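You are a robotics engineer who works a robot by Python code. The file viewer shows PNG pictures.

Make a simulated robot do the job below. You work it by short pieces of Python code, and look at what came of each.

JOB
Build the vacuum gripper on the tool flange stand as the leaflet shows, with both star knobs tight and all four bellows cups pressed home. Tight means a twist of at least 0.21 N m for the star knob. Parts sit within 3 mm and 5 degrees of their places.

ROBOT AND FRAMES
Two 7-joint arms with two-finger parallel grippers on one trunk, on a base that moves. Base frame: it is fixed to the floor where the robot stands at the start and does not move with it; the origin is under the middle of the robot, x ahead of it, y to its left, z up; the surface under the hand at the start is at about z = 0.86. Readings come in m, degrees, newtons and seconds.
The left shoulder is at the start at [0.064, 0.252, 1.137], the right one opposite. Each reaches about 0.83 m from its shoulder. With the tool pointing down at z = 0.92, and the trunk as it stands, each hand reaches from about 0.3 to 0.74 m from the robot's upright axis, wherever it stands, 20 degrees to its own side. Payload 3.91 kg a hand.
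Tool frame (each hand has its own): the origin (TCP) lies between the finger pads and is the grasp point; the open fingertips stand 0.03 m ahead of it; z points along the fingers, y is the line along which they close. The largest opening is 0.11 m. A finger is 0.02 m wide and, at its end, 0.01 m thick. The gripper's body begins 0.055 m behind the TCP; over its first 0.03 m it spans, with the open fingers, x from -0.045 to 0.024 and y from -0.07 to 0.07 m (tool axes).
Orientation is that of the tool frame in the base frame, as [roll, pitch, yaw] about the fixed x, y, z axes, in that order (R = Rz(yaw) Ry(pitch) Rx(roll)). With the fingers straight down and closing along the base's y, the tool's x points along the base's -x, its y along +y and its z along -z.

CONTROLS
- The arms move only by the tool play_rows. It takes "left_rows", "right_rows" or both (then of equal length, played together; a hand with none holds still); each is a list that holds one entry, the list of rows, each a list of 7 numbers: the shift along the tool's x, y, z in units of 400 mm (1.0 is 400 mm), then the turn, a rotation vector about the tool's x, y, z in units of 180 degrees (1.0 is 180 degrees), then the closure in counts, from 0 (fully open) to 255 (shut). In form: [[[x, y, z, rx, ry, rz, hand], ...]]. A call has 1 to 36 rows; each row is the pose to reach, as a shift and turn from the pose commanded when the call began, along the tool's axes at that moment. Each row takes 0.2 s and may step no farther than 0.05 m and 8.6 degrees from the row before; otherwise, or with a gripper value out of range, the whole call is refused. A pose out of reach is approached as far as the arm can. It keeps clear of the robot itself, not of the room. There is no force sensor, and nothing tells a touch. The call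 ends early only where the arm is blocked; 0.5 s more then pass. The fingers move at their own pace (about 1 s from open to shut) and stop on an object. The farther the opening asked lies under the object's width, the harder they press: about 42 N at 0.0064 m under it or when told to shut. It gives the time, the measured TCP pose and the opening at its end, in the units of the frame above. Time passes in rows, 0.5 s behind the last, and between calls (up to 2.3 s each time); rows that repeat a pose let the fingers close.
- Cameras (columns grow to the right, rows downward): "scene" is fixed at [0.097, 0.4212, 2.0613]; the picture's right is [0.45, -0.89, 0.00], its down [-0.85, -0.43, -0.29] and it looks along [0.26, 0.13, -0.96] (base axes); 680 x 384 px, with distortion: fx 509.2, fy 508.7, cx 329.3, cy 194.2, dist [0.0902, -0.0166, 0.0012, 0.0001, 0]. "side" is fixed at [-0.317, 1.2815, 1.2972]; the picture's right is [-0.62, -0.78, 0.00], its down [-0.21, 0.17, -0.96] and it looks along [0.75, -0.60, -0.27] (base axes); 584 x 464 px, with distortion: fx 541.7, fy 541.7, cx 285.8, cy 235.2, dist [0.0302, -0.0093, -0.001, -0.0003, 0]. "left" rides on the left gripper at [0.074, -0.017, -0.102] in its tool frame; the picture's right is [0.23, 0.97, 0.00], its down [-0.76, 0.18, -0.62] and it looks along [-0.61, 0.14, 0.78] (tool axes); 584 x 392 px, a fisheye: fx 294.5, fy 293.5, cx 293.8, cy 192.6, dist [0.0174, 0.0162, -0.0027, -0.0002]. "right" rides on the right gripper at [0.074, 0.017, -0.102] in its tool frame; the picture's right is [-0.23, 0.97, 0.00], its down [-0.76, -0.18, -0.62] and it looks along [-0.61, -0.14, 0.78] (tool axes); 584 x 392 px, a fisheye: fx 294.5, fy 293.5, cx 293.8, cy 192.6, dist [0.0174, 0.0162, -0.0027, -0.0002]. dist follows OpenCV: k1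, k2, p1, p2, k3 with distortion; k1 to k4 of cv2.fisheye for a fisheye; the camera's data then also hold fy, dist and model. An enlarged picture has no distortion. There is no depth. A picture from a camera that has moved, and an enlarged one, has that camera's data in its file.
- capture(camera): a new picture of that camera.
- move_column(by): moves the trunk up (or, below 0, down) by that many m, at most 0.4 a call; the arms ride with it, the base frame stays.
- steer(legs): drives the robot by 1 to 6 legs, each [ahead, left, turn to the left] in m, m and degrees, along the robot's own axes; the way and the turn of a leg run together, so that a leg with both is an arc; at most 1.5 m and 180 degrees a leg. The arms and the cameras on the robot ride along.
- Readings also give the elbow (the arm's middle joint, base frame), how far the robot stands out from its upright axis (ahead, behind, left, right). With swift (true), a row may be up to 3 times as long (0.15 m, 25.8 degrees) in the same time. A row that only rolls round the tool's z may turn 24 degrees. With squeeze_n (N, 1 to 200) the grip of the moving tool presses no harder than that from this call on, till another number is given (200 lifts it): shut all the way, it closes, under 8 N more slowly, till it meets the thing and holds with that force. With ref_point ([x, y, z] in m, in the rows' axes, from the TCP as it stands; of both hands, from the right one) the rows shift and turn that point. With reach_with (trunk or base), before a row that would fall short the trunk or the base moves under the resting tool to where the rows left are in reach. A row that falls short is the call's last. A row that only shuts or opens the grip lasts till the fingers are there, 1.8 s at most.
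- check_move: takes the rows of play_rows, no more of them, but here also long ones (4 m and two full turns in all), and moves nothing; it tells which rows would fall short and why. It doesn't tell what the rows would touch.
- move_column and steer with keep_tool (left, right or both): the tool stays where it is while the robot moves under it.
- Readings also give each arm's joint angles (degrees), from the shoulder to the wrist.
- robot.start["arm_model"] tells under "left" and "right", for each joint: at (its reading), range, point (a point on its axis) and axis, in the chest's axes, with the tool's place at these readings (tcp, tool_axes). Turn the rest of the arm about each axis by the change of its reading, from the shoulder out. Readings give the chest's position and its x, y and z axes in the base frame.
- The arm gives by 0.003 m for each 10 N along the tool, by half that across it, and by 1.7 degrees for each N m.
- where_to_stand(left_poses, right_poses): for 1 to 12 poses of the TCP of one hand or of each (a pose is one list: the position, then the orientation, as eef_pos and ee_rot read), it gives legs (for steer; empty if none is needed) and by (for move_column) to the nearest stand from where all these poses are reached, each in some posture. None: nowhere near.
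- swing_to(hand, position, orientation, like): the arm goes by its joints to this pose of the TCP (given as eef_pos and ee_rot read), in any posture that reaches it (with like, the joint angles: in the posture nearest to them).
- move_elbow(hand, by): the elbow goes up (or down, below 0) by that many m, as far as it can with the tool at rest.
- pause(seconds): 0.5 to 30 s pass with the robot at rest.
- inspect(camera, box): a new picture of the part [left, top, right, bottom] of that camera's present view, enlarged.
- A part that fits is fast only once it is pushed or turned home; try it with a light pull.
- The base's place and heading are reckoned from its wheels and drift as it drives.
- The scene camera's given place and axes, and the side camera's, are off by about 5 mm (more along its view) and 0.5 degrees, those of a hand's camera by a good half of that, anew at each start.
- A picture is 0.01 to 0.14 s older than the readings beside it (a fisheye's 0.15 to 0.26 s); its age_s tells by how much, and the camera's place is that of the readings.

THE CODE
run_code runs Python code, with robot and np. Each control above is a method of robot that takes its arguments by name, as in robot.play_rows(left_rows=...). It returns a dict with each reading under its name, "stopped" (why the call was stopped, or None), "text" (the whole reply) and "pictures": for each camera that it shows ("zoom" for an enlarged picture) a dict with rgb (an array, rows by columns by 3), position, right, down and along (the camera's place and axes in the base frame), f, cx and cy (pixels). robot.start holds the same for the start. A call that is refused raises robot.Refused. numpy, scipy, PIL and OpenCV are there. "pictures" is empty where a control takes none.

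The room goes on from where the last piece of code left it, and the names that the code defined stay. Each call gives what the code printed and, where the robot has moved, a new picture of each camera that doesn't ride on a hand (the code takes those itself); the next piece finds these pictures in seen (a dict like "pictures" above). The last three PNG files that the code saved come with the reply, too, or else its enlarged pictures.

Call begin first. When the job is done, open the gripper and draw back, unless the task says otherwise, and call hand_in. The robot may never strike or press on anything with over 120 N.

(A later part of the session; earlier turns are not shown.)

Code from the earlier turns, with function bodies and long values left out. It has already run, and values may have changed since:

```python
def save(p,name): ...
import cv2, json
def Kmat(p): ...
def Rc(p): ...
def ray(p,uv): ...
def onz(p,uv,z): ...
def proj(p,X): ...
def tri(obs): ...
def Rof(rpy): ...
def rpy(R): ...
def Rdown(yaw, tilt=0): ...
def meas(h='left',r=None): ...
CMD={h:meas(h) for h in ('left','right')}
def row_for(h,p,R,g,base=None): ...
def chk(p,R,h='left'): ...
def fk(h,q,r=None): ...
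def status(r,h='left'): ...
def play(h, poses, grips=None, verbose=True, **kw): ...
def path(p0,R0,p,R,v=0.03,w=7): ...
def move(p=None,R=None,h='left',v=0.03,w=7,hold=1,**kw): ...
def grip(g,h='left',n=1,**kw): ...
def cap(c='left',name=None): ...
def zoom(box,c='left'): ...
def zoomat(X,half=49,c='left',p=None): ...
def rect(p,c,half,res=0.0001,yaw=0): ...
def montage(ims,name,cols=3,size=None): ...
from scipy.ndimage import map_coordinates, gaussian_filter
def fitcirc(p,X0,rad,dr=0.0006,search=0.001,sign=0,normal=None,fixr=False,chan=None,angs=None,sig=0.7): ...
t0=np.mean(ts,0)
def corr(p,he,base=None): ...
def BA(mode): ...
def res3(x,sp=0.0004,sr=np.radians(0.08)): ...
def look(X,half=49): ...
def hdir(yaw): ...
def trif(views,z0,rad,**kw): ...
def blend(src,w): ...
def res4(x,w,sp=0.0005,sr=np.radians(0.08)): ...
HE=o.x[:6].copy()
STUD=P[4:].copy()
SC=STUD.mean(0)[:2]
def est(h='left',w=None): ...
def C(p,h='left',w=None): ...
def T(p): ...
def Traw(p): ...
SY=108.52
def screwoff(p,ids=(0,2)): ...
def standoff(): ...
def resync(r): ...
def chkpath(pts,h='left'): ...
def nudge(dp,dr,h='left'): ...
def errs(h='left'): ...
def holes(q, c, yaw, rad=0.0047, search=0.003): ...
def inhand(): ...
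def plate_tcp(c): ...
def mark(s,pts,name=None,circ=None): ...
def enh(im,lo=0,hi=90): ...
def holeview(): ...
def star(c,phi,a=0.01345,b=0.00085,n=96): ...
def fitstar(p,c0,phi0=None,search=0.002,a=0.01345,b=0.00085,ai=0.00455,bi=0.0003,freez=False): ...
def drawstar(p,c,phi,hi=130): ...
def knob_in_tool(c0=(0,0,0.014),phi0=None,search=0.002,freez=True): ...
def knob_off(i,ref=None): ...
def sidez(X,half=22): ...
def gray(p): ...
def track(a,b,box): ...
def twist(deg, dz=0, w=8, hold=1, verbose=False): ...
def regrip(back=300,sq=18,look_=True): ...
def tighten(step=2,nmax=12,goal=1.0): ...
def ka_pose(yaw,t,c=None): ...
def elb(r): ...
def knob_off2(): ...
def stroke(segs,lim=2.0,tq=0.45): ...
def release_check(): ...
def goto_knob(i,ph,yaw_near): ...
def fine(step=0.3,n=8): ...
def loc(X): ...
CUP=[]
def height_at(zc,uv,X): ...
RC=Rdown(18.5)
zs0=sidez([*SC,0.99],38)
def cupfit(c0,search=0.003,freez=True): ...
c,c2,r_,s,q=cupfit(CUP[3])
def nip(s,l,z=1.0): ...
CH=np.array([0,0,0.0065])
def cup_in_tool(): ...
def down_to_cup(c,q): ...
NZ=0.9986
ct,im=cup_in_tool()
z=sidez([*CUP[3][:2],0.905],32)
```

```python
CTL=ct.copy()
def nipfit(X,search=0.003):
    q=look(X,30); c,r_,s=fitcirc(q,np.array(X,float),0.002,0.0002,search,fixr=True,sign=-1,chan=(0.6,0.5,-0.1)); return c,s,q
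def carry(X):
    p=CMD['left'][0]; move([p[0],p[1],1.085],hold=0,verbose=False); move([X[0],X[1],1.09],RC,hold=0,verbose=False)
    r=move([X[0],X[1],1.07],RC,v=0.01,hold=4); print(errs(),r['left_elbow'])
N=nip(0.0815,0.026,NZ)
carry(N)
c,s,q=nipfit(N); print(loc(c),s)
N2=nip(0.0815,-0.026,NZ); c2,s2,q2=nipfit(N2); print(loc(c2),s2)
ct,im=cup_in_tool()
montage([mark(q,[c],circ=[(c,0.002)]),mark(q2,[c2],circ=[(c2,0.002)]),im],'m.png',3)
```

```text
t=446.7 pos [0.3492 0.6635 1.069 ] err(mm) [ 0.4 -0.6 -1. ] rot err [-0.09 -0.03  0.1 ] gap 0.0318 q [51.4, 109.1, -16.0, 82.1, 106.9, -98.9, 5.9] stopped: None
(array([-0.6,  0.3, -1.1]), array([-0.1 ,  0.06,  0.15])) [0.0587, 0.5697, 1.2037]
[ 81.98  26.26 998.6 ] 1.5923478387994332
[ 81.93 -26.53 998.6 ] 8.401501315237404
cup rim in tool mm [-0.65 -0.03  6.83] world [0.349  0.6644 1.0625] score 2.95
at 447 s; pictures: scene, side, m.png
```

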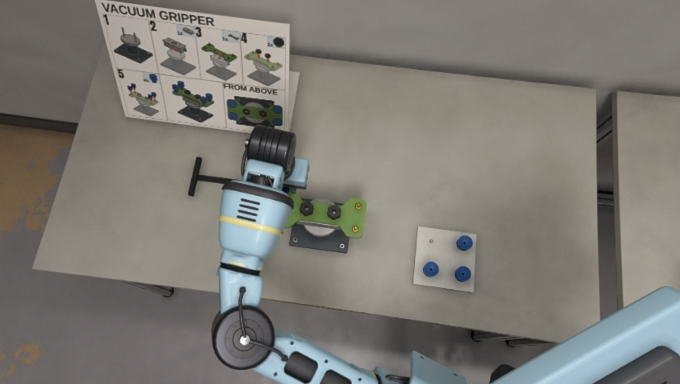

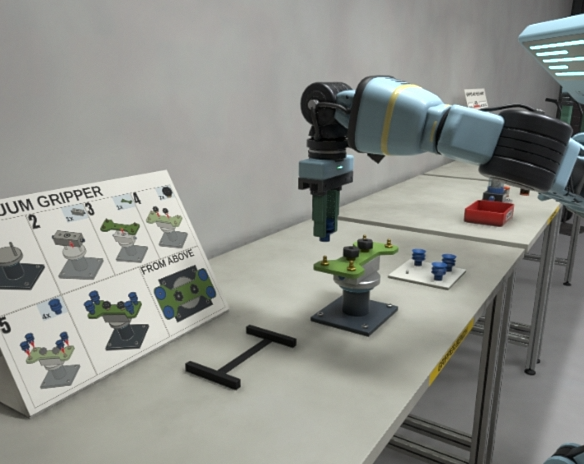

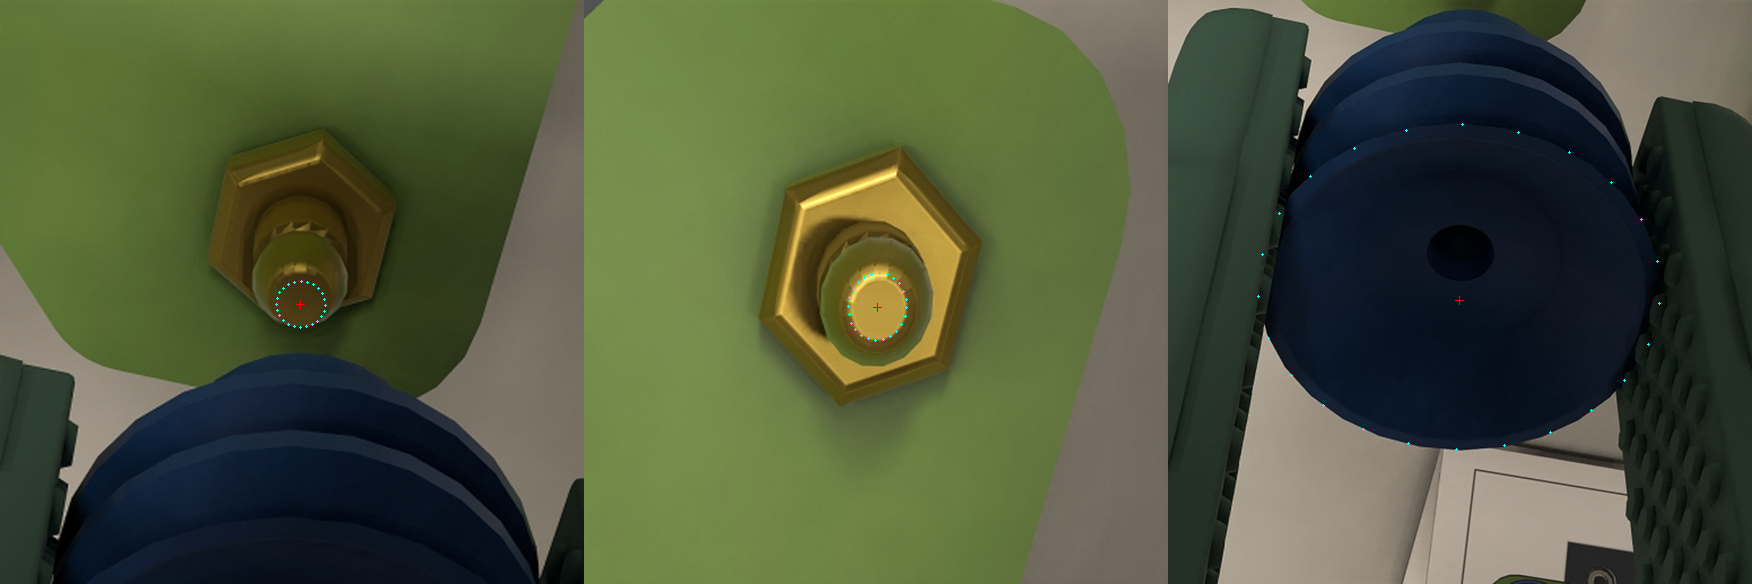

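```python
CTL=(CTL+ct)/2; FOOT=CTL+[0,0,0.036]
NT,NR=c.copy(),c2.copy()
def foot_off(NT,reffun,NR):
    cr,q=reffun(NR); d=cr-NR; d[2]=0; pc,Rcm=q['tcp']; e=pc+Rcm@FOOT-(NT+d); print('ref off',np.round(d*1e3,2),'foot - tip mm',np.round(e*1e3,2)); return e,mark(q,[cr])
def ref_nip(X): c,s,q=nipfit(X,0.002); return c,q
def approach(NT,reffun,NR,q):
    pc,Rcm=q['tcp']; e=pc+Rcm@FOOT-NT
    move(CMD['left'][0]-e+[0,0,0.0025],v=0.006,hold=4)
    for k in range(3):
        e,im=foot_off(NT,reffun,NR)
        if np.linalg.norm(e[:2])<0.0005: break
        if k<2: move(CMD['left'][0]-np.array([e[0],e[1],0])*0.8,hold=4,verbose=False)
    return e,im
e,im=approach(NT,ref_nip,NR,q)
z0=sidez(NT+[0,0,0.008],30); montage([im,z0['rgb']],'m.png',2)
```

```text
t=448.6 pos [0.3479 0.6643 1.0454] err(mm) [-0.8 -0.1  1. ] rot err [-0.09 -0.03  0.  ] gap 0.0318 q [54.5, 108.1, -21.5, 84.1, 106.1, -95.9, 6.4] stopped: None
ref off [-0.6  -0.05  0.  ] foot - tip mm [0.35 0.11 3.36]
at 449 s; pictures: scene, side, m.png
```

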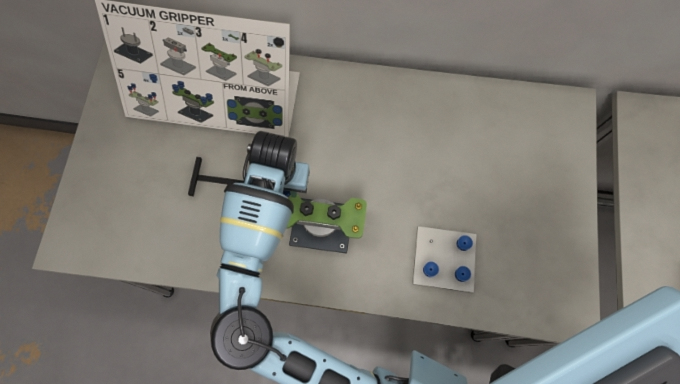

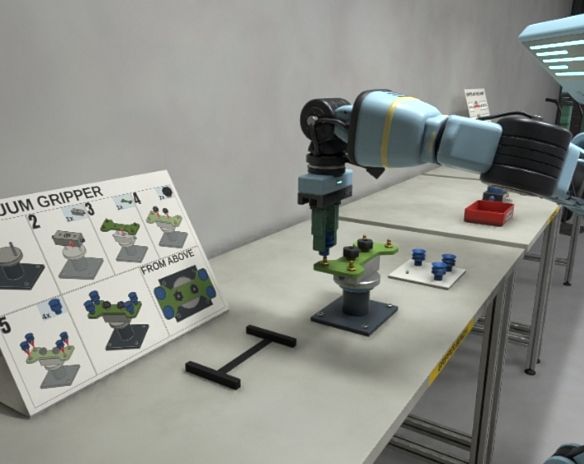

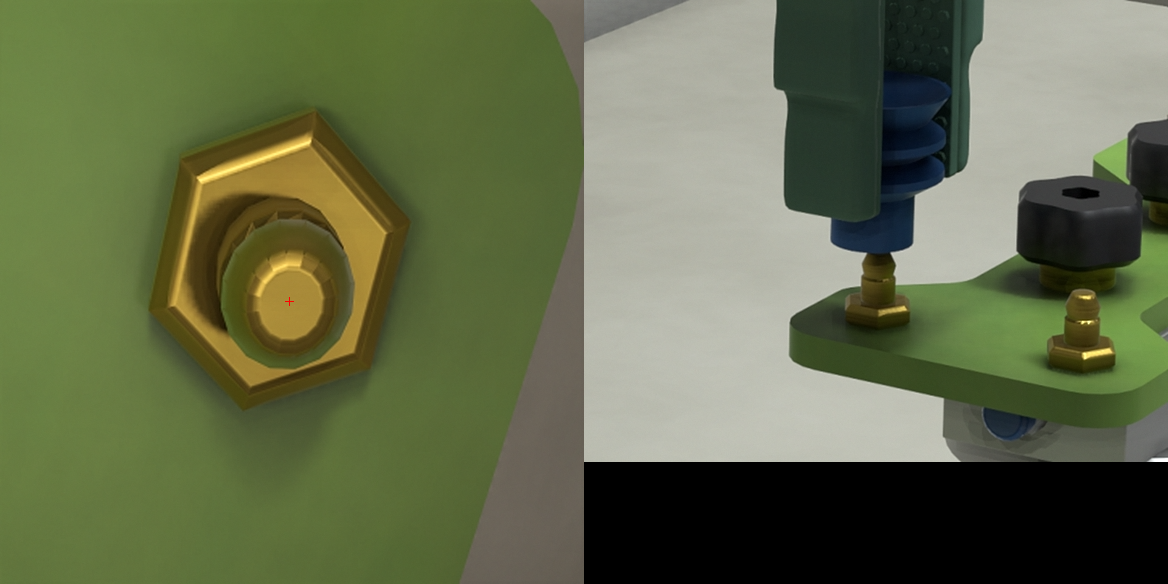

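```python
LAT=hdir(SY-90)
r=move(CMD['left'][0]-LAT*0.0016,hold=4)
z0=sidez(NT+[0,0,0.008],30); sc_px=-(proj(z0,NT+[0,0,0.001])-proj(z0,NT))[0][1]
def stem_nip(z):
    im=z['rgb'].astype(float); blue=(im[...,2]>im[...,0]+20)&(im[...,2]>im[...,1]+12); gold=(im[...,0]>im[...,2]+25)&(im[...,0]>im[...,1]*1.05)
    rows=np.where(blue[:,230:350].sum(1)>25)[0]; yb=rows.max(); xs=[np.where(blue[y,200:380])[0]+200 for y in range(yb-16,yb-10)]
    xc=np.mean([(x.min()+x.max())/2 for x in xs]); w=np.mean([x.max()-x.min() for x in xs])
    gs=[np.where(gold[y,255:330])[0]+255 for y in range(yb+14,yb+22)]; gs=[x for x in gs if len(x)>8]
    xg=np.mean([(x.min()+x.max())/2 for x in gs]) if gs else np.nan
    print('stem x %.1f w %.1f bottom y %d, nipple x %.1f'%(xc,w,yb,xg)); return xc,xg,yb
stem_nip(z0); save(z0,'m.png')
```

```text
t=449.7 pos [0.3475 0.6636 1.0434] err(mm) [ 0.3 -0.3 -1. ] rot err [-0.13  0.06  0.1 ] gap 0.0318 q [55.1, 108.4, -22.4, 84.5, 106.3, -95.6, 6.5] stopped: None
stem x 294.0 w 80.0 bottom y 252, nipple x 290.7
at 450 s; pictures: scene, side, m.png
```

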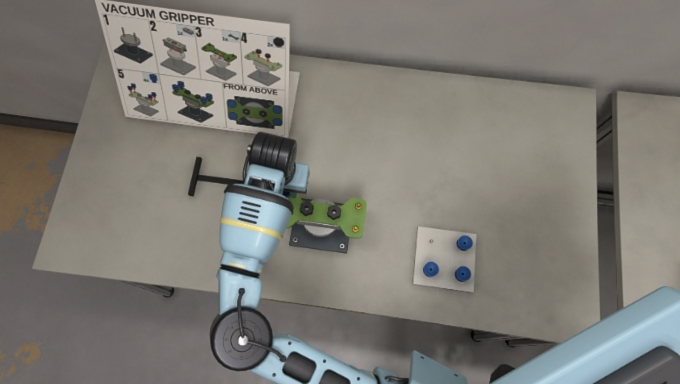

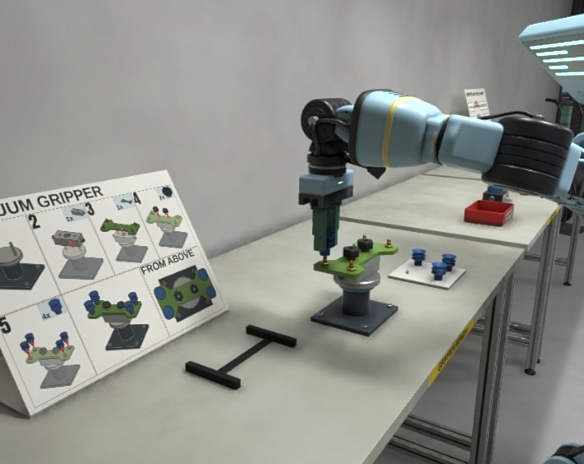

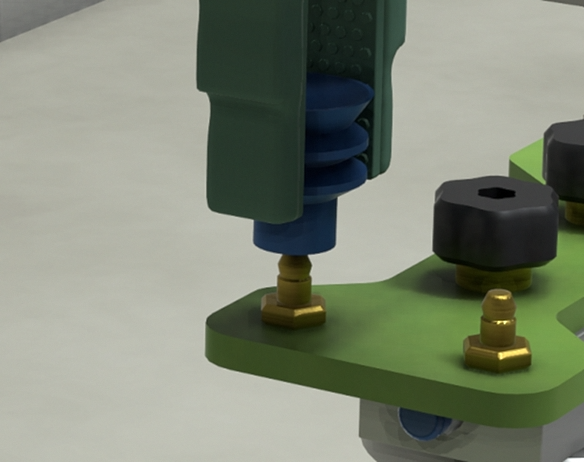

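```python
base=CMD['left'][0].copy()
def foot_y(z):
    im=z['rgb'].astype(float); blue=(im[...,2]>im[...,0]+15)&(im[...,2]>im[...,1]+10)
    return np.where(blue[:,280:310].sum(1)>15)[0].max()
def press(dzs,maxlag=4,ims=None):
    for dz in dzs:
        r=move(base-[0,0,dz*1e-3],hold=2,v=0.001,verbose=False); z=sidez(NT+[0,0,0.008],30)
        d2,v2=track(z0,z,FBOX); fy=(foot_y(z)-foot_y(z0))/sc_px
        print('asked %.1f'%dz,'cup %.2f'%fy,'finger',np.round(d2/sc_px,2),errs(),r['left_finger_gap'],r['stopped'])
        if ims is not None: ims.append(z['rgb'])
        if dz-d2[1]/sc_px>maxlag or r['stopped']: break
    return z
FBOX=(190,60,260,130); ims=[]
z=press((3,5,7,9,11,13,15,17),4,ims)
montage(ims[-6:],'m.png',3)
```

```text
asked 3.0 cup 3.12 finger [-0.18  3.21] (array([-0.6,  0.3, -0.2]), array([-0.07,  0.05,  0.11])) 0.0318 None
asked 5.0 cup 4.56 finger [-0.84  4.75] (array([0.4, 0.5, 0.1]), array([-0.16,  0.08,  0.08])) 0.0318 None
asked 7.0 cup 7.20 finger [-0.45  7.43] (array([-0.2,  0.5, -0.8]), array([-0.12,  0.12,  0.11])) 0.0318 None
asked 9.0 cup 8.16 finger [-0.62  8.55] (array([-0.2,  0.2,  0.1]), array([-0.22,  0.2 ,  0.15])) 0.0318 None
asked 11.0 cup 11.28 finger [-0.45 11.39] (array([-0.4,  0.3, -0.2]), array([-0.17,  0.15,  0.17])) 0.0318 None
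asked 13.0 cup 12.24 finger [-0.29 12.54] (array([-0.5,  0.1, -0.3]), array([-0.12,  0.11,  0.2 ])) 0.0318 None
asked 15.0 cup 13.68 finger [-0.31 14.47] (array([-0.2, -0.5,  1.2]), array([-0.49, -0.06,  0.19])) 0.0318 None
asked 17.0 cup 13.68 finger [-0.28 14.45] (array([ 0.2, -1.4,  3. ]), array([-0.53, -0.02,  0.16])) 0.0318 None
at 457 s; pictures: scene, side, m.png
```

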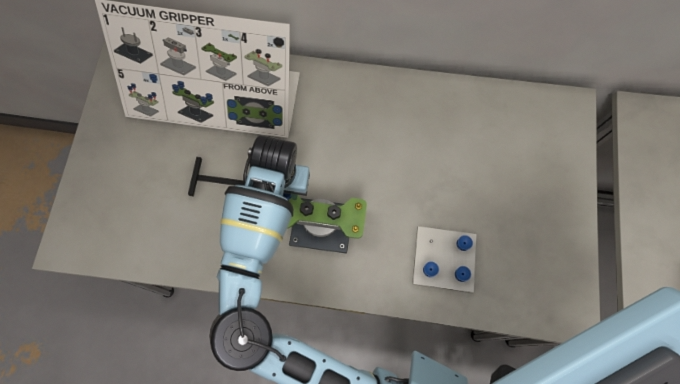

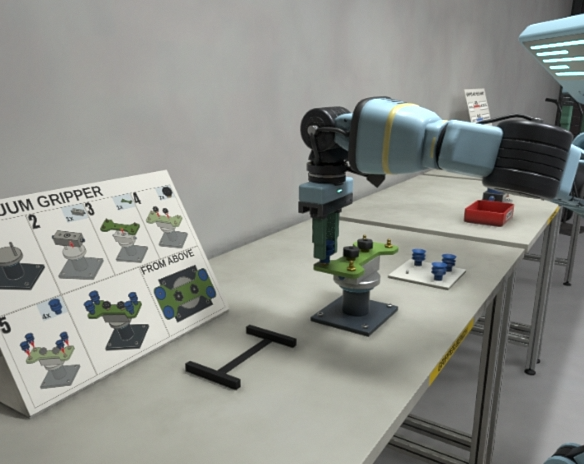

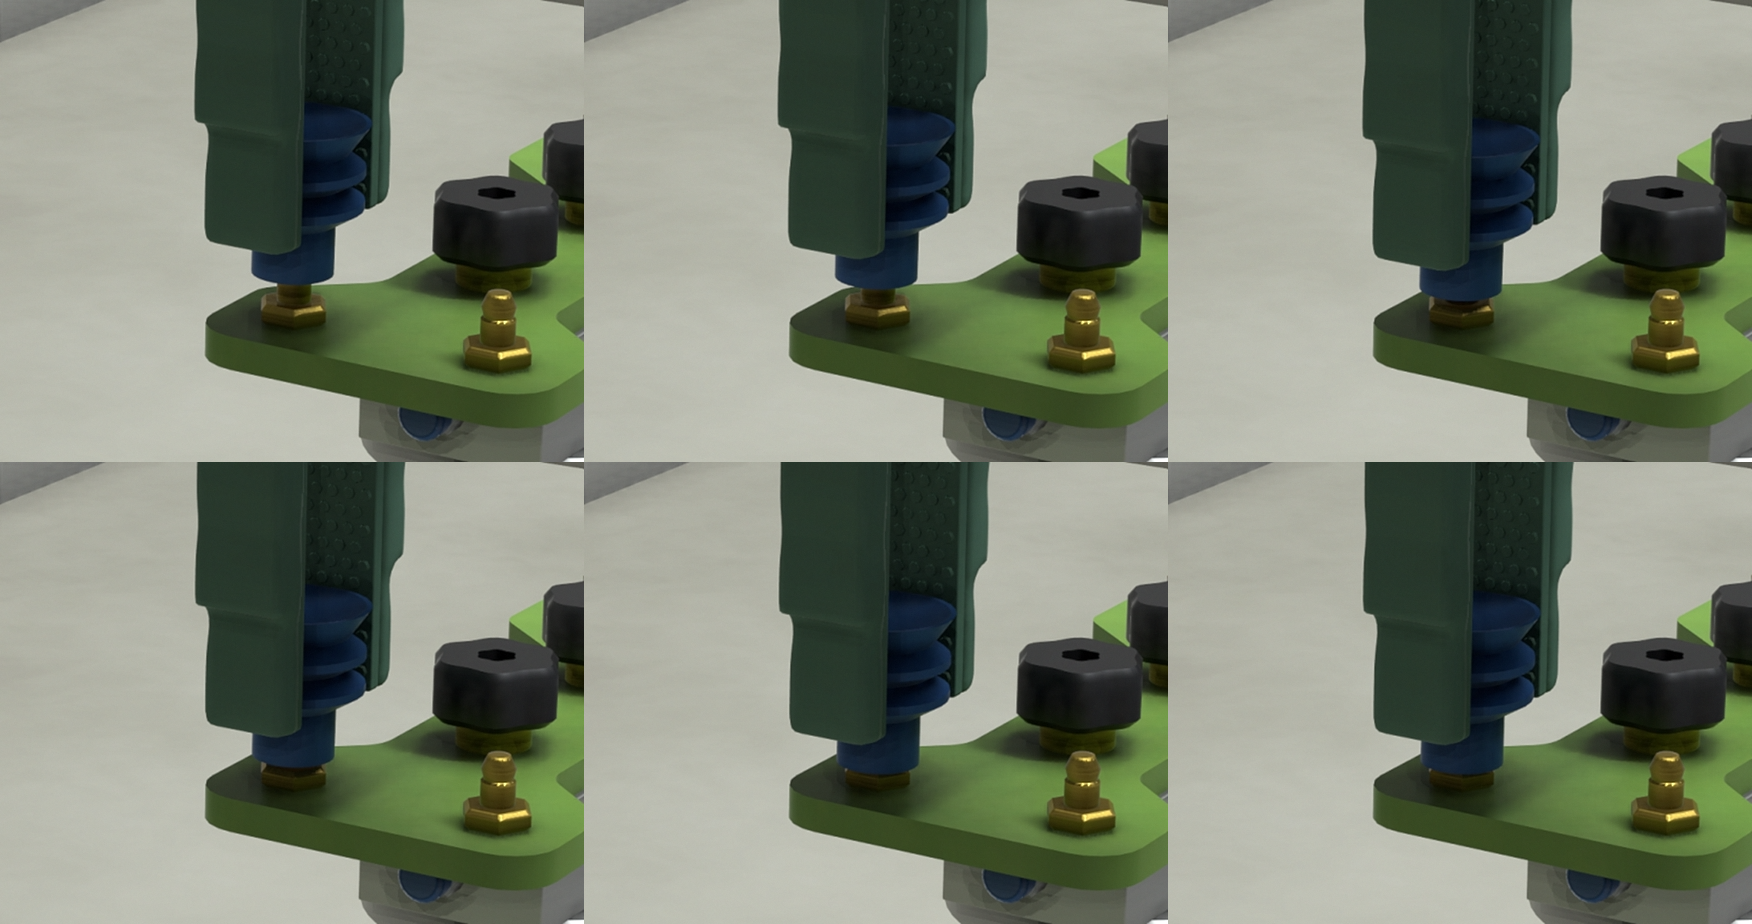

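```python
grip(255,n=1,squeeze_n=40,verbose=False)
ims=[]
z=press((18.5,20,21.5,23),8.5,ims)
montage([cv2.resize(i[220:350,220:370],None,fx=3,fy=3,interpolation=cv2.INTER_CUBIC) for i in [z0['rgb']]+ims],'m.png',3)
```

```text
asked 18.5 cup 13.68 finger [-0.13 14.31] (array([ 0.1, -1. ,  4.7]), array([-0.39, -0.04,  0.19])) 0.031 None
asked 20.0 cup 13.68 finger [-0.11 14.43] (array([ 0.2, -1.1,  6.2]), array([-0.42, -0.06,  0.22])) 0.031 None
asked 21.5 cup 13.68 finger [-0.12 14.32] (array([ 0.3, -1.1,  7.7]), array([-0.39, -0.16,  0.22])) 0.031 None
asked 23.0 cup 13.68 finger [-0.11 14.43] (array([-0.1, -2.1,  9.1]), array([-0.39, -0.1 ,  0.18])) 0.031 None
at 461 s; pictures: scene, side, m.png
```

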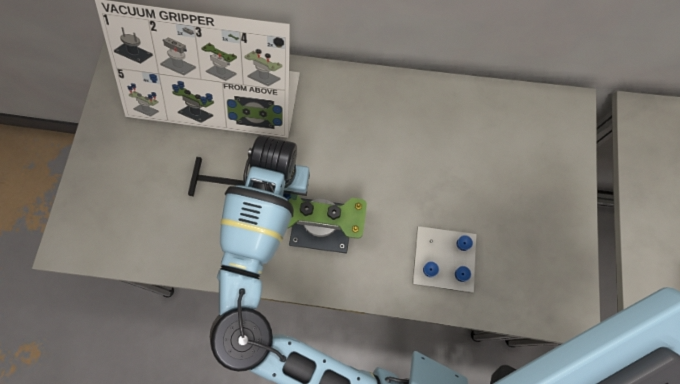

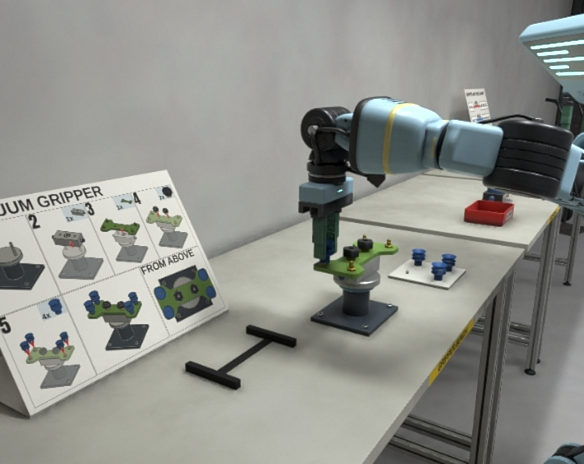

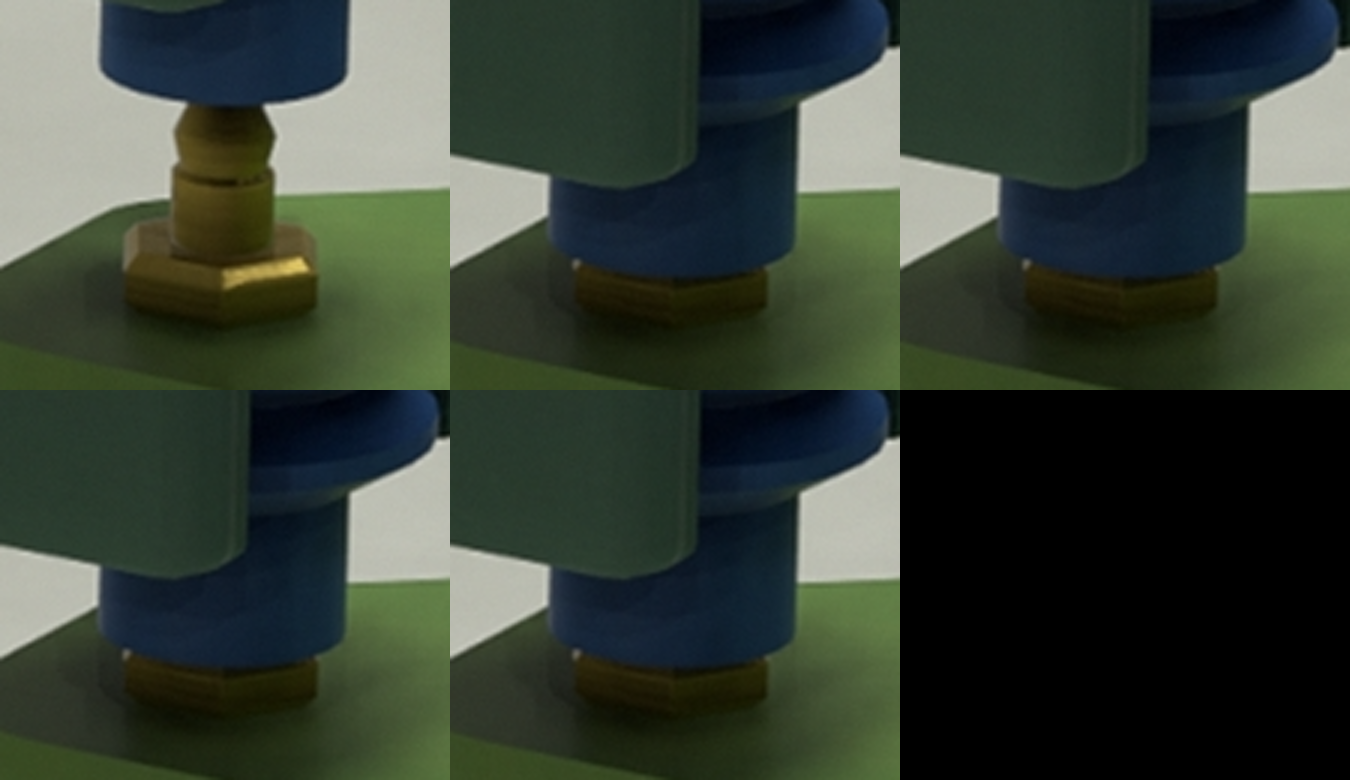

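```python
z=press((18,14.5,13.5,12.8),20)
```

```text
asked 18.0 cup 13.68 finger [-0.12 14.4 ] (array([ 0.1, -1.4,  3.8]), array([-0.31, -0.15,  0.21])) 0.031 None
asked 14.5 cup 13.68 finger [-0.17 14.32] (array([-0. , -1.1,  0.2]), array([-0.3 ,  0.01,  0.2 ])) 0.031 None
asked 13.5 cup 13.68 finger [-0.18 14.33] (array([ 0.1, -1.1, -0.6]), array([-0.3 , -0.04,  0.18])) 0.031 None
asked 12.8 cup 13.68 finger [-0.19 14.33] (array([ 0.1, -1.1, -1.3]), array([-0.3 , -0.04,  0.18])) 0.031 None
at 466 s; pictures: scene, side, 883_zoom.png, 885_zoom.png, 887_zoom.png
```

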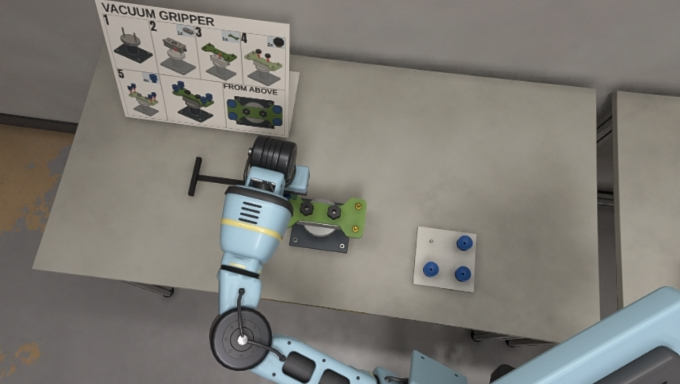

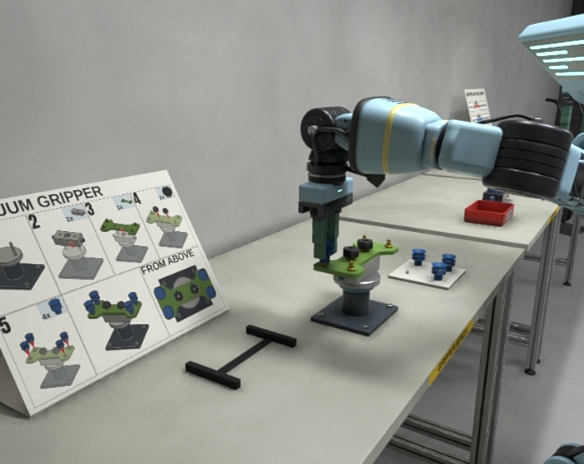

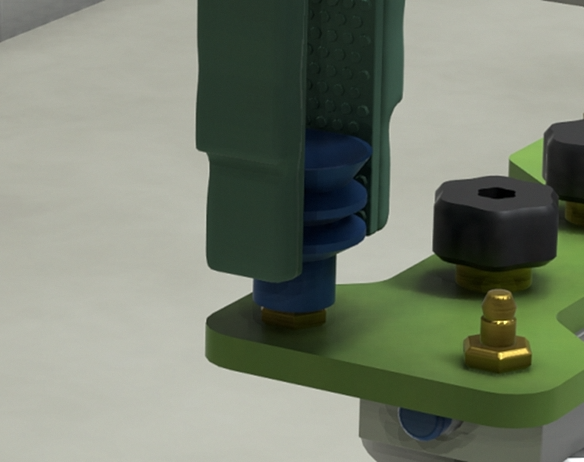

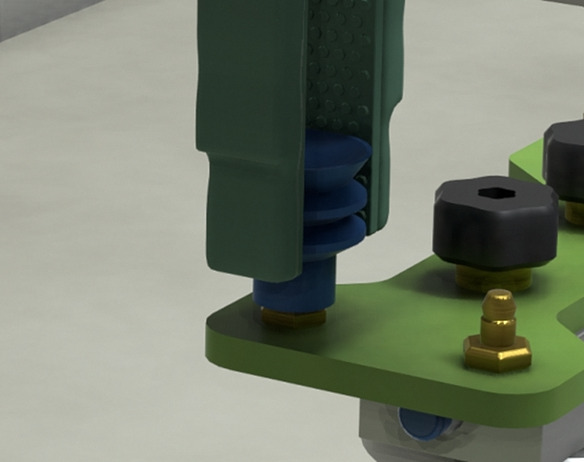

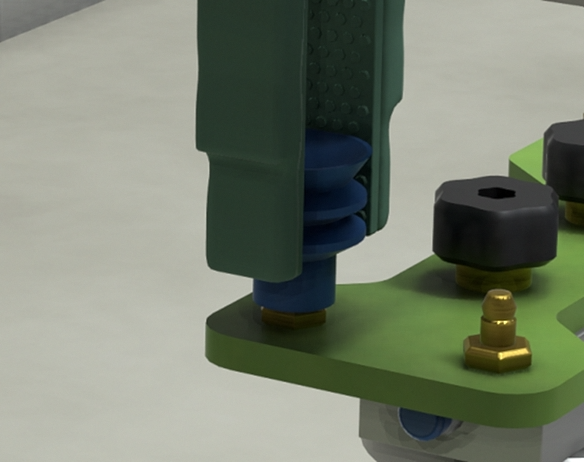

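```python
z=press((11.8,),20)
z=press((19,15),20)
r=grip(135,n=2)
r=move(CMD['left'][0]+[0,0,0.05],v=0.01,hold=3)
z=sidez(NT+[0,0,0.008],30)
c,c2,r_,s,q=cupfit([NT[0],NT[1],1.0228]); print(loc(c),loc(c2))
montage([mark(q,[c],circ=[(c,r_)]),z['rgb']],'m.png',2)
```

```text
asked 11.8 cup 13.68 finger [-0.2  14.34] (array([ 0.1, -1.1, -1.2]), array([-0.33,  0.06,  0.18])) 0.031 None
asked 19.0 cup 13.68 finger [-0.16 14.29] (array([ 0.4, -1.6,  5.3]), array([-0.32, -0.02,  0.17])) 0.031 None
asked 15.0 cup 13.68 finger [-0.24 14.35] (array([ 0.4, -1.4,  1.2]), array([-0.35,  0.09,  0.21])) 0.031 None
t=470.5 pos [0.348  0.6648 1.0296] err(mm) [0.8 0.9 0.2] rot err [-0.35  0.09  0.2 ] gap 0.0519 q [56.3, 107.8, -25.1, 85.0, 106.0, -93.8, 6.4] stopped: None
t=472.2 pos [0.3473 0.6663 1.0791] err(mm) [ 0.1  2.4 -0.3] rot err [-0.35  0.09  0.2 ] gap 0.0519 q [50.5, 109.0, -13.5, 81.0, 106.8, -100.7, 5.6] stopped: None
[  82.4    25.14 1022.8 ] [  82.37   24.99 1023.1 ]
at 472 s; pictures: scene, side, m.png
```

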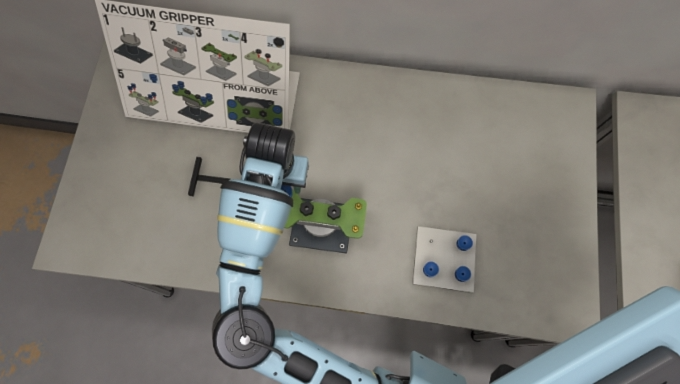

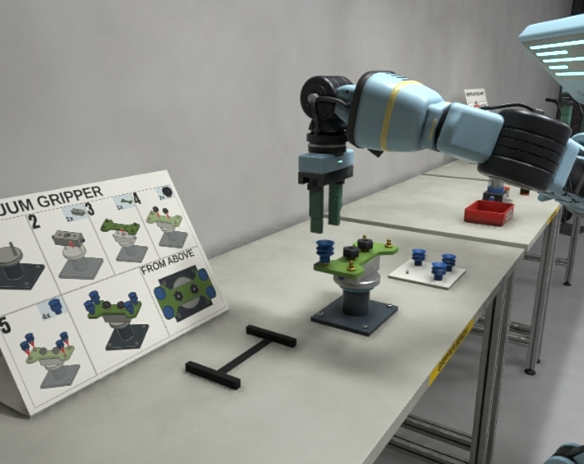

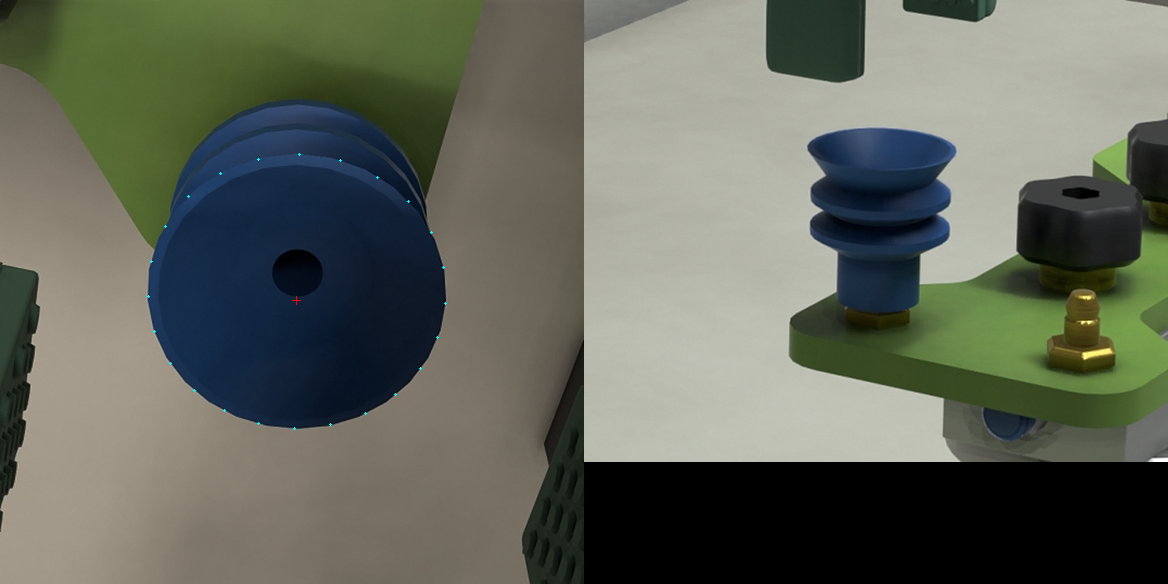

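```python
def foot_x():
    # near edge of the cup's foot, in the tool frame (taken as 36 mm under the rim)
    pc,Rcm=est(); q=look(pc+Rcm@np.array([0.0096,0,0.0425]),25); t=Traw(q)
    xs=np.linspace(0.016,0.004,241); out=[]
    for y in (-0.001,0,0.001):
        uv=proj(t,np.c_[xs,np.full_like(xs,y),np.full_like(xs,0.0425)]); im=q['rgb'].astype(float); bl=gaussian_filter(im[...,2]-im[...,0],0.8)
        v=map_coordinates(bl,uv[:,::-1].T,order=1); th=(np.median(v[:20])+np.median(v[-60:]))/2; out.append(xs[np.argmax(v>th)])
    return np.mean(out)
def pick_cup(i):
    global CTL,FOOT
    p=CMD['left'][0]; move([p[0],p[1],1.085],hold=0,verbose=False); grip(120,verbose=False)
    move([CUP[i][0],CUP[i][1]+0.03,1.07],RC,hold=0,verbose=False)
    r=move([CUP[i][0]-0.002,CUP[i][1]-0.001,0.95],RC,hold=4); print(errs(),r['left_elbow'])
    c,c2,r_,s,q=cupfit(CUP[i],0.004); print(c,c2,s)
    down_to_cup(c,q)
    ct0,im0=cup_in_tool(); f0=foot_x()
    r=grip(255,n=3,squeeze_n=30)
    move(CMD['left'][0]+[0,0,0.016],v=0.004,hold=0,verbose=False); r=move(CMD['left'][0]+[0,0,0.034],v=0.01,hold=3)
    ct,im=cup_in_tool(); f1=foot_x()
    # undo the z part of the rim estimate so both refer to the same ray
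    def xat(ct,z=0.0065): o=t0+HE[:3]; return (o+(ct-o)*(z-o[2])/(ct[2]-o[2]))[0]
    print('foot edge - rim centre: before %.2f, after %.2f mm'%((f0-xat(ct0))*1e3,(f1-xat(ct))*1e3))
    lean=(f1-xat(ct))-(f0-xat(ct0)); CTL=ct; FOOT=ct+[lean,0,0.036]; print('FOOT',FOOT*1e3)
    return im0,im
ims=pick_cup(2); montage(list(ims),'m.png',2)
```

```text
t=478.3 pos [0.4487 0.2571 0.9501] err(mm) [-2.1 -0.7  0.1] rot err [-0.35  0.09  0.1 ] gap 0.0581 q [-14.5, 135.6, 39.4, 118.2, 113.0, -63.8, 72.8] stopped: None
(array([-2.1, -0.5,  0.6]), array([-0.39,  0.08,  0.14])) [0.2643, 0.4715, 1.2636]
[0.4538 0.2587 0.9026] [0.4537 0.2587 0.9026] 3.2027672243656022
t=481.0 pos [0.4563 0.2603 0.9086] err(mm) [ 1.3  1.3 -0.1] rot err [-0.35  0.09  0.2 ] gap 0.0581 q [-21.8, 134.8, 41.0, 117.2, 106.8, -61.8, 74.9] stopped: None
cup rim in tool mm [ 3.2  -0.5   6.01] world [0.4528 0.2583 0.9029] score 3.02
cup rim in tool mm [-0.35  0.02  8.11] world [0.4534 0.2584 0.9019] score 3.30
cup rim in tool mm [0.34 0.91 5.12] world [0.453  0.2586 0.9034] score 3.41
t=484.8 pos [0.4545 0.2582 0.9095] err(mm) [1.7 0.3 1.7] rot err [-0.35  0.09  0.2 ] gap 0.0317 q [-21.8, 135.0, 40.9, 117.7, 106.6, -61.5, 75.5] stopped: None
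t=487.4 pos [0.4522 0.2574 0.959 ] err(mm) [-0.6 -0.5  1.2] rot err [-0.35  0.09  0.2 ] gap 0.0317 q [-16.0, 133.9, 43.2, 117.2, 112.4, -67.4, 72.9] stopped: None
cup rim in tool mm [ 0.39 -0.24  4.94] world [0.4523 0.2576 0.9535] score 3.03
foot edge - rim centre: before 9.35, after 9.57 mm
FOOT [ 0.6088 -0.2414 40.9376]
at 487 s; pictures: scene, side, m.png
```

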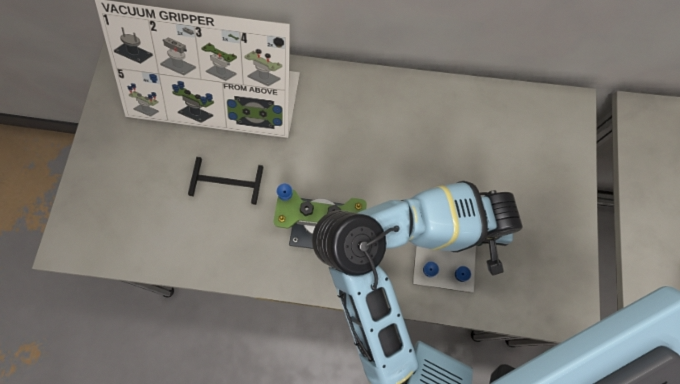

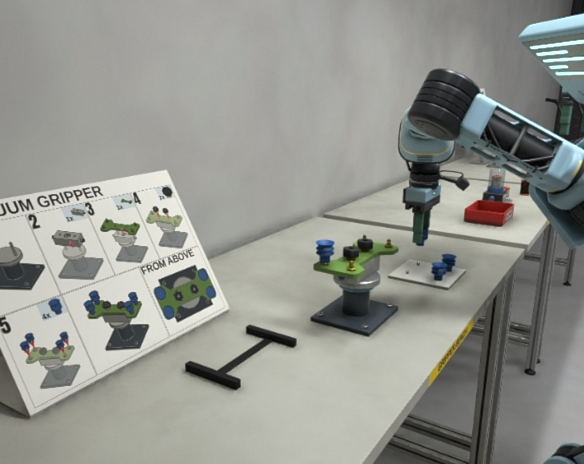

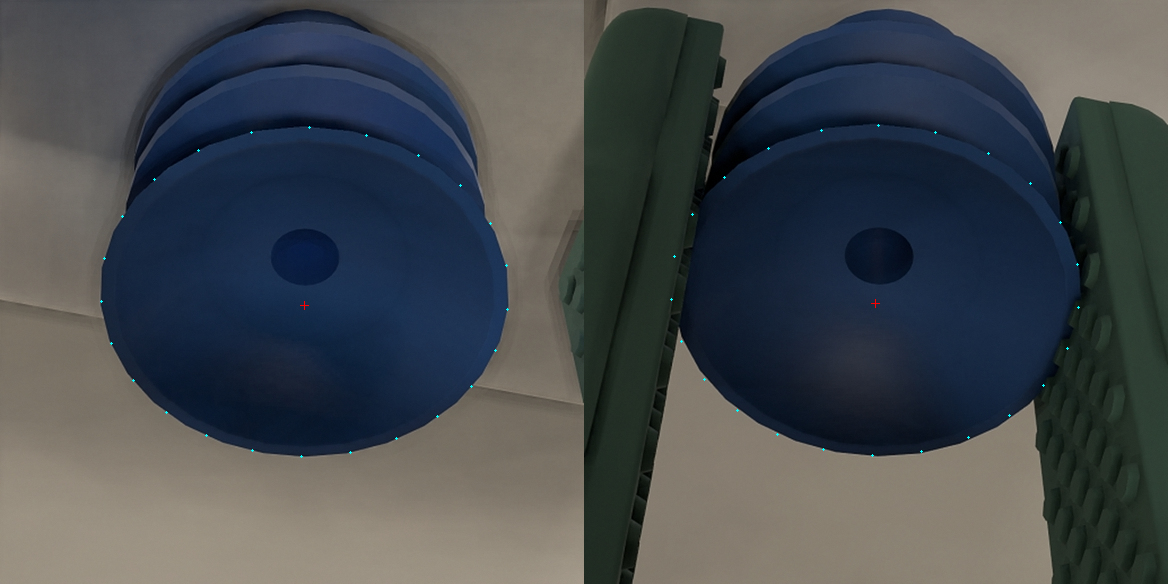

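```python
FOOT=np.array([0.0,-0.0001,0.0418]); NZ=0.9989
N=nip(-0.0818,0.025,NZ); N2=nip(-0.0815,-0.027,NZ)
carry(N)
c,s,q=nipfit(N); print(loc(c),s)
c2,s2,q2=nipfit(N2); print(loc(c2),s2)
montage([mark(q,[c],circ=[(c,0.002)]),mark(q2,[c2],circ=[(c2,0.002)])],'m.png',2)
```

```text
t=492.4 pos [0.3985 0.509  1.0696] err(mm) [-1.2  0.1 -0.4] rot err [-0.06  0.19  0.1 ] gap 0.0317 q [10.0, 98.8, 40.5, 102.7, 103.4, -107.9, 37.9] stopped: None
(array([-1. ,  0.3, -0.7]), array([-0.13,  0.14,  0.07])) [0.1173, 0.5765, 1.1572]
[-80.87  23.91 998.9 ] 2.386613527247497
[-80.71 -27.42 998.9 ] 7.582130560524279
at 492 s; pictures: scene, side, m.png
```

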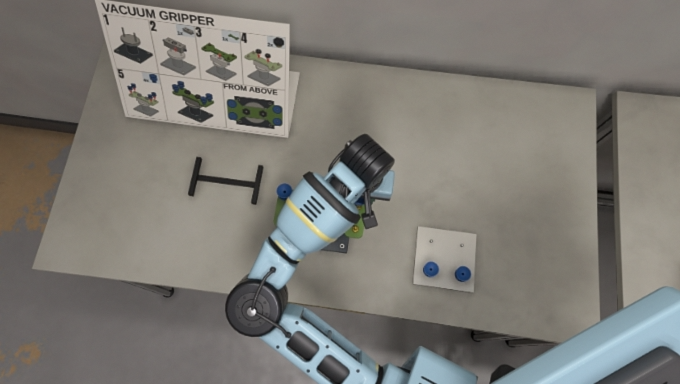

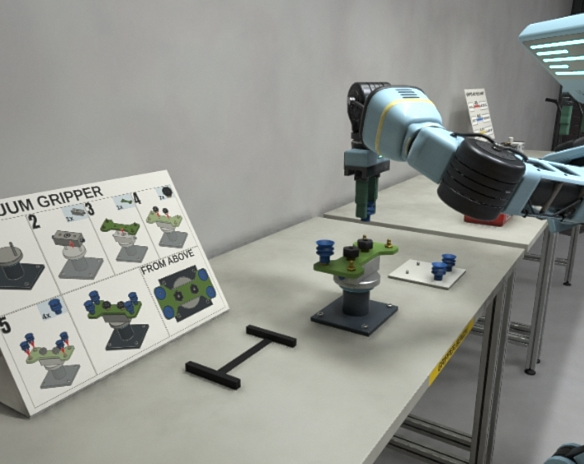

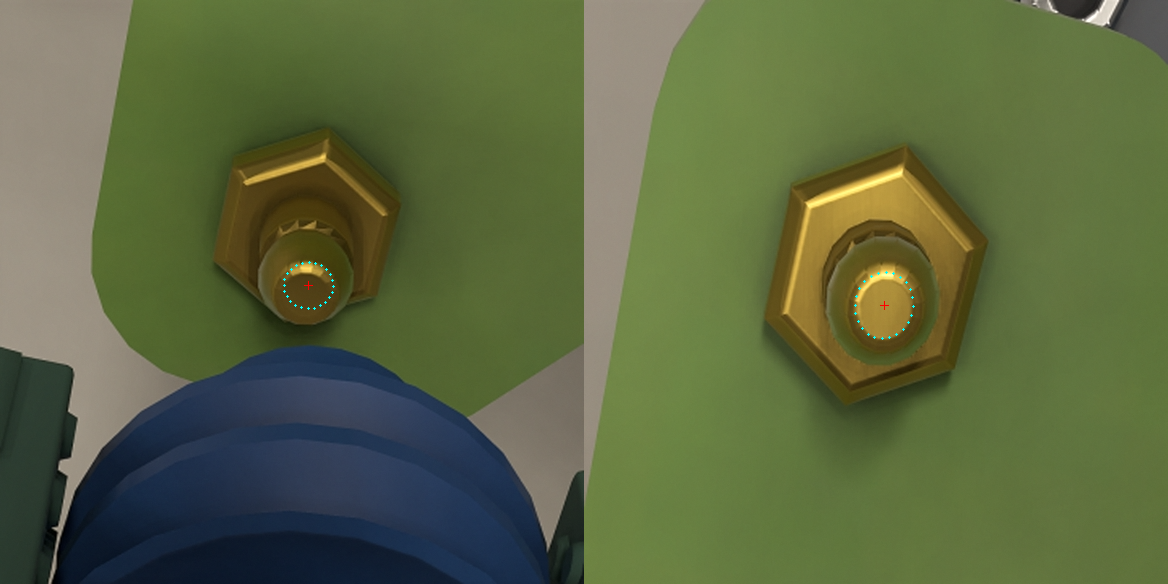

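```python
NT=onz(q,(307,294),NZ); NR=c2.copy(); print(loc(NT))
e,im=approach(NT,ref_nip,NR,q)
z0=sidez(NT+[0,0,0.008],30); sc_px=-(proj(z0,NT+[0,0,0.001])-proj(z0,NT))[0][1]; print(sc_px)
montage([im,z0['rgb']],'m.png',2)
```

```text
[-80.8   24.66 998.9 ]
t=494.3 pos [0.3998 0.5099 1.0432] err(mm) [ 0.1  0.2 -0.4] rot err [-0.16  0.16  0.1 ] gap 0.0317 q [9.0, 96.6, 38.9, 104.6, 101.0, -105.8, 38.1] stopped: None
ref off [ 0.19 -0.14  0.  ] foot - tip mm [0.33 0.26 2.75]
3.705193387353461
at 494 s; pictures: scene, side, m.png
```

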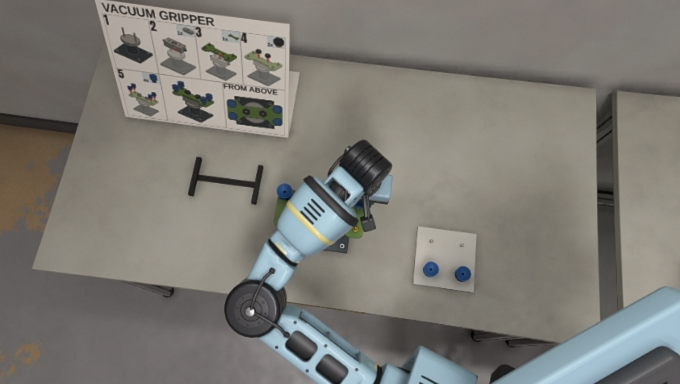

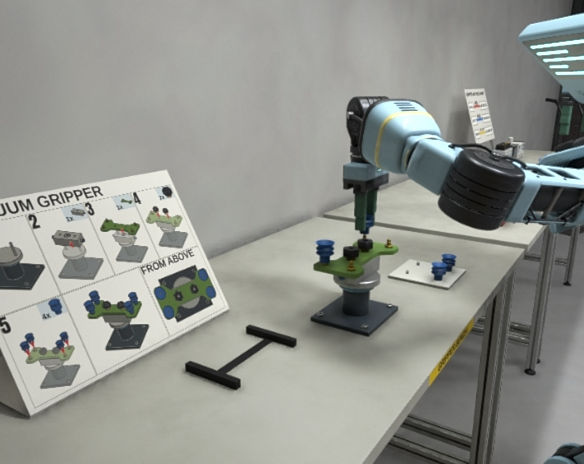

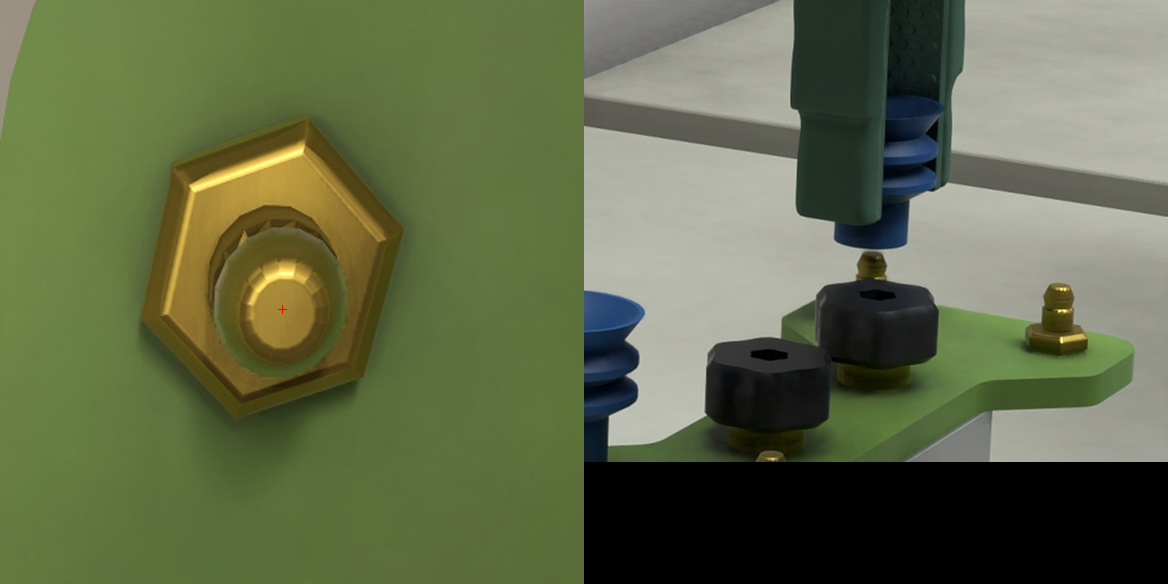

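```python
base=CMD['left'][0]-LAT*0.0004; FBOX=(200,75,265,140); ims=[]
z=press((3,6,8,10,12,14,16,18),3.0,ims)
montage(ims[-3:],'m.png',3)
```

```text
asked 3.0 cup 2.43 finger [-0.08  2.05] (array([0.1, 0.6, 0.7]), array([-0.08,  0.2 ,  0.09])) 0.0317 None
asked 6.0 cup 5.67 finger [-0.23  4.91] (array([0.4, 1. , 0.3]), array([-0.14,  0.2 ,  0.1 ])) 0.0317 None
asked 8.0 cup 7.83 finger [-23.    81.12] (array([0. , 0.5, 0.3]), array([-0.23,  0.32,  0.03])) 0.0317 None
asked 10.0 cup 8.37 finger [-23.    81.08] (array([0.8, 0.2, 0.6]), array([-0.22,  0.3 ,  0.05])) 0.0317 None
asked 12.0 cup 8.10 finger [-23.    81.15] (array([ 0.3, -0.1,  0.6]), array([-0.05,  0.19,  0.07])) 0.0317 None
Traceback (most recent call last):
  File "code91", line 3, in <module>
    z=press((3,6,8,10,12,14,16,18),3.0,ims)
  File "code84", line 9, in press
    d2,v2=track(z0,z,FBOX); fy=(foot_y(z)-foot_y(z0))/sc_px
                                ~~~~~~^^^
  File "code84", line 5, in foot_y
    return np.where(blue[:,280:310].sum(1)>15)[0].max()
           ~~~~~~~~~~~~~~~~~~~~~~~~~~~~~~~~~~~~~~~~~~^^
ValueError: zero-size array to reduction operation maximum which has no identity
at 500 s; pictures: scene, side, 947_zoom.png, 949_zoom.png, 951_zoom.png
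```

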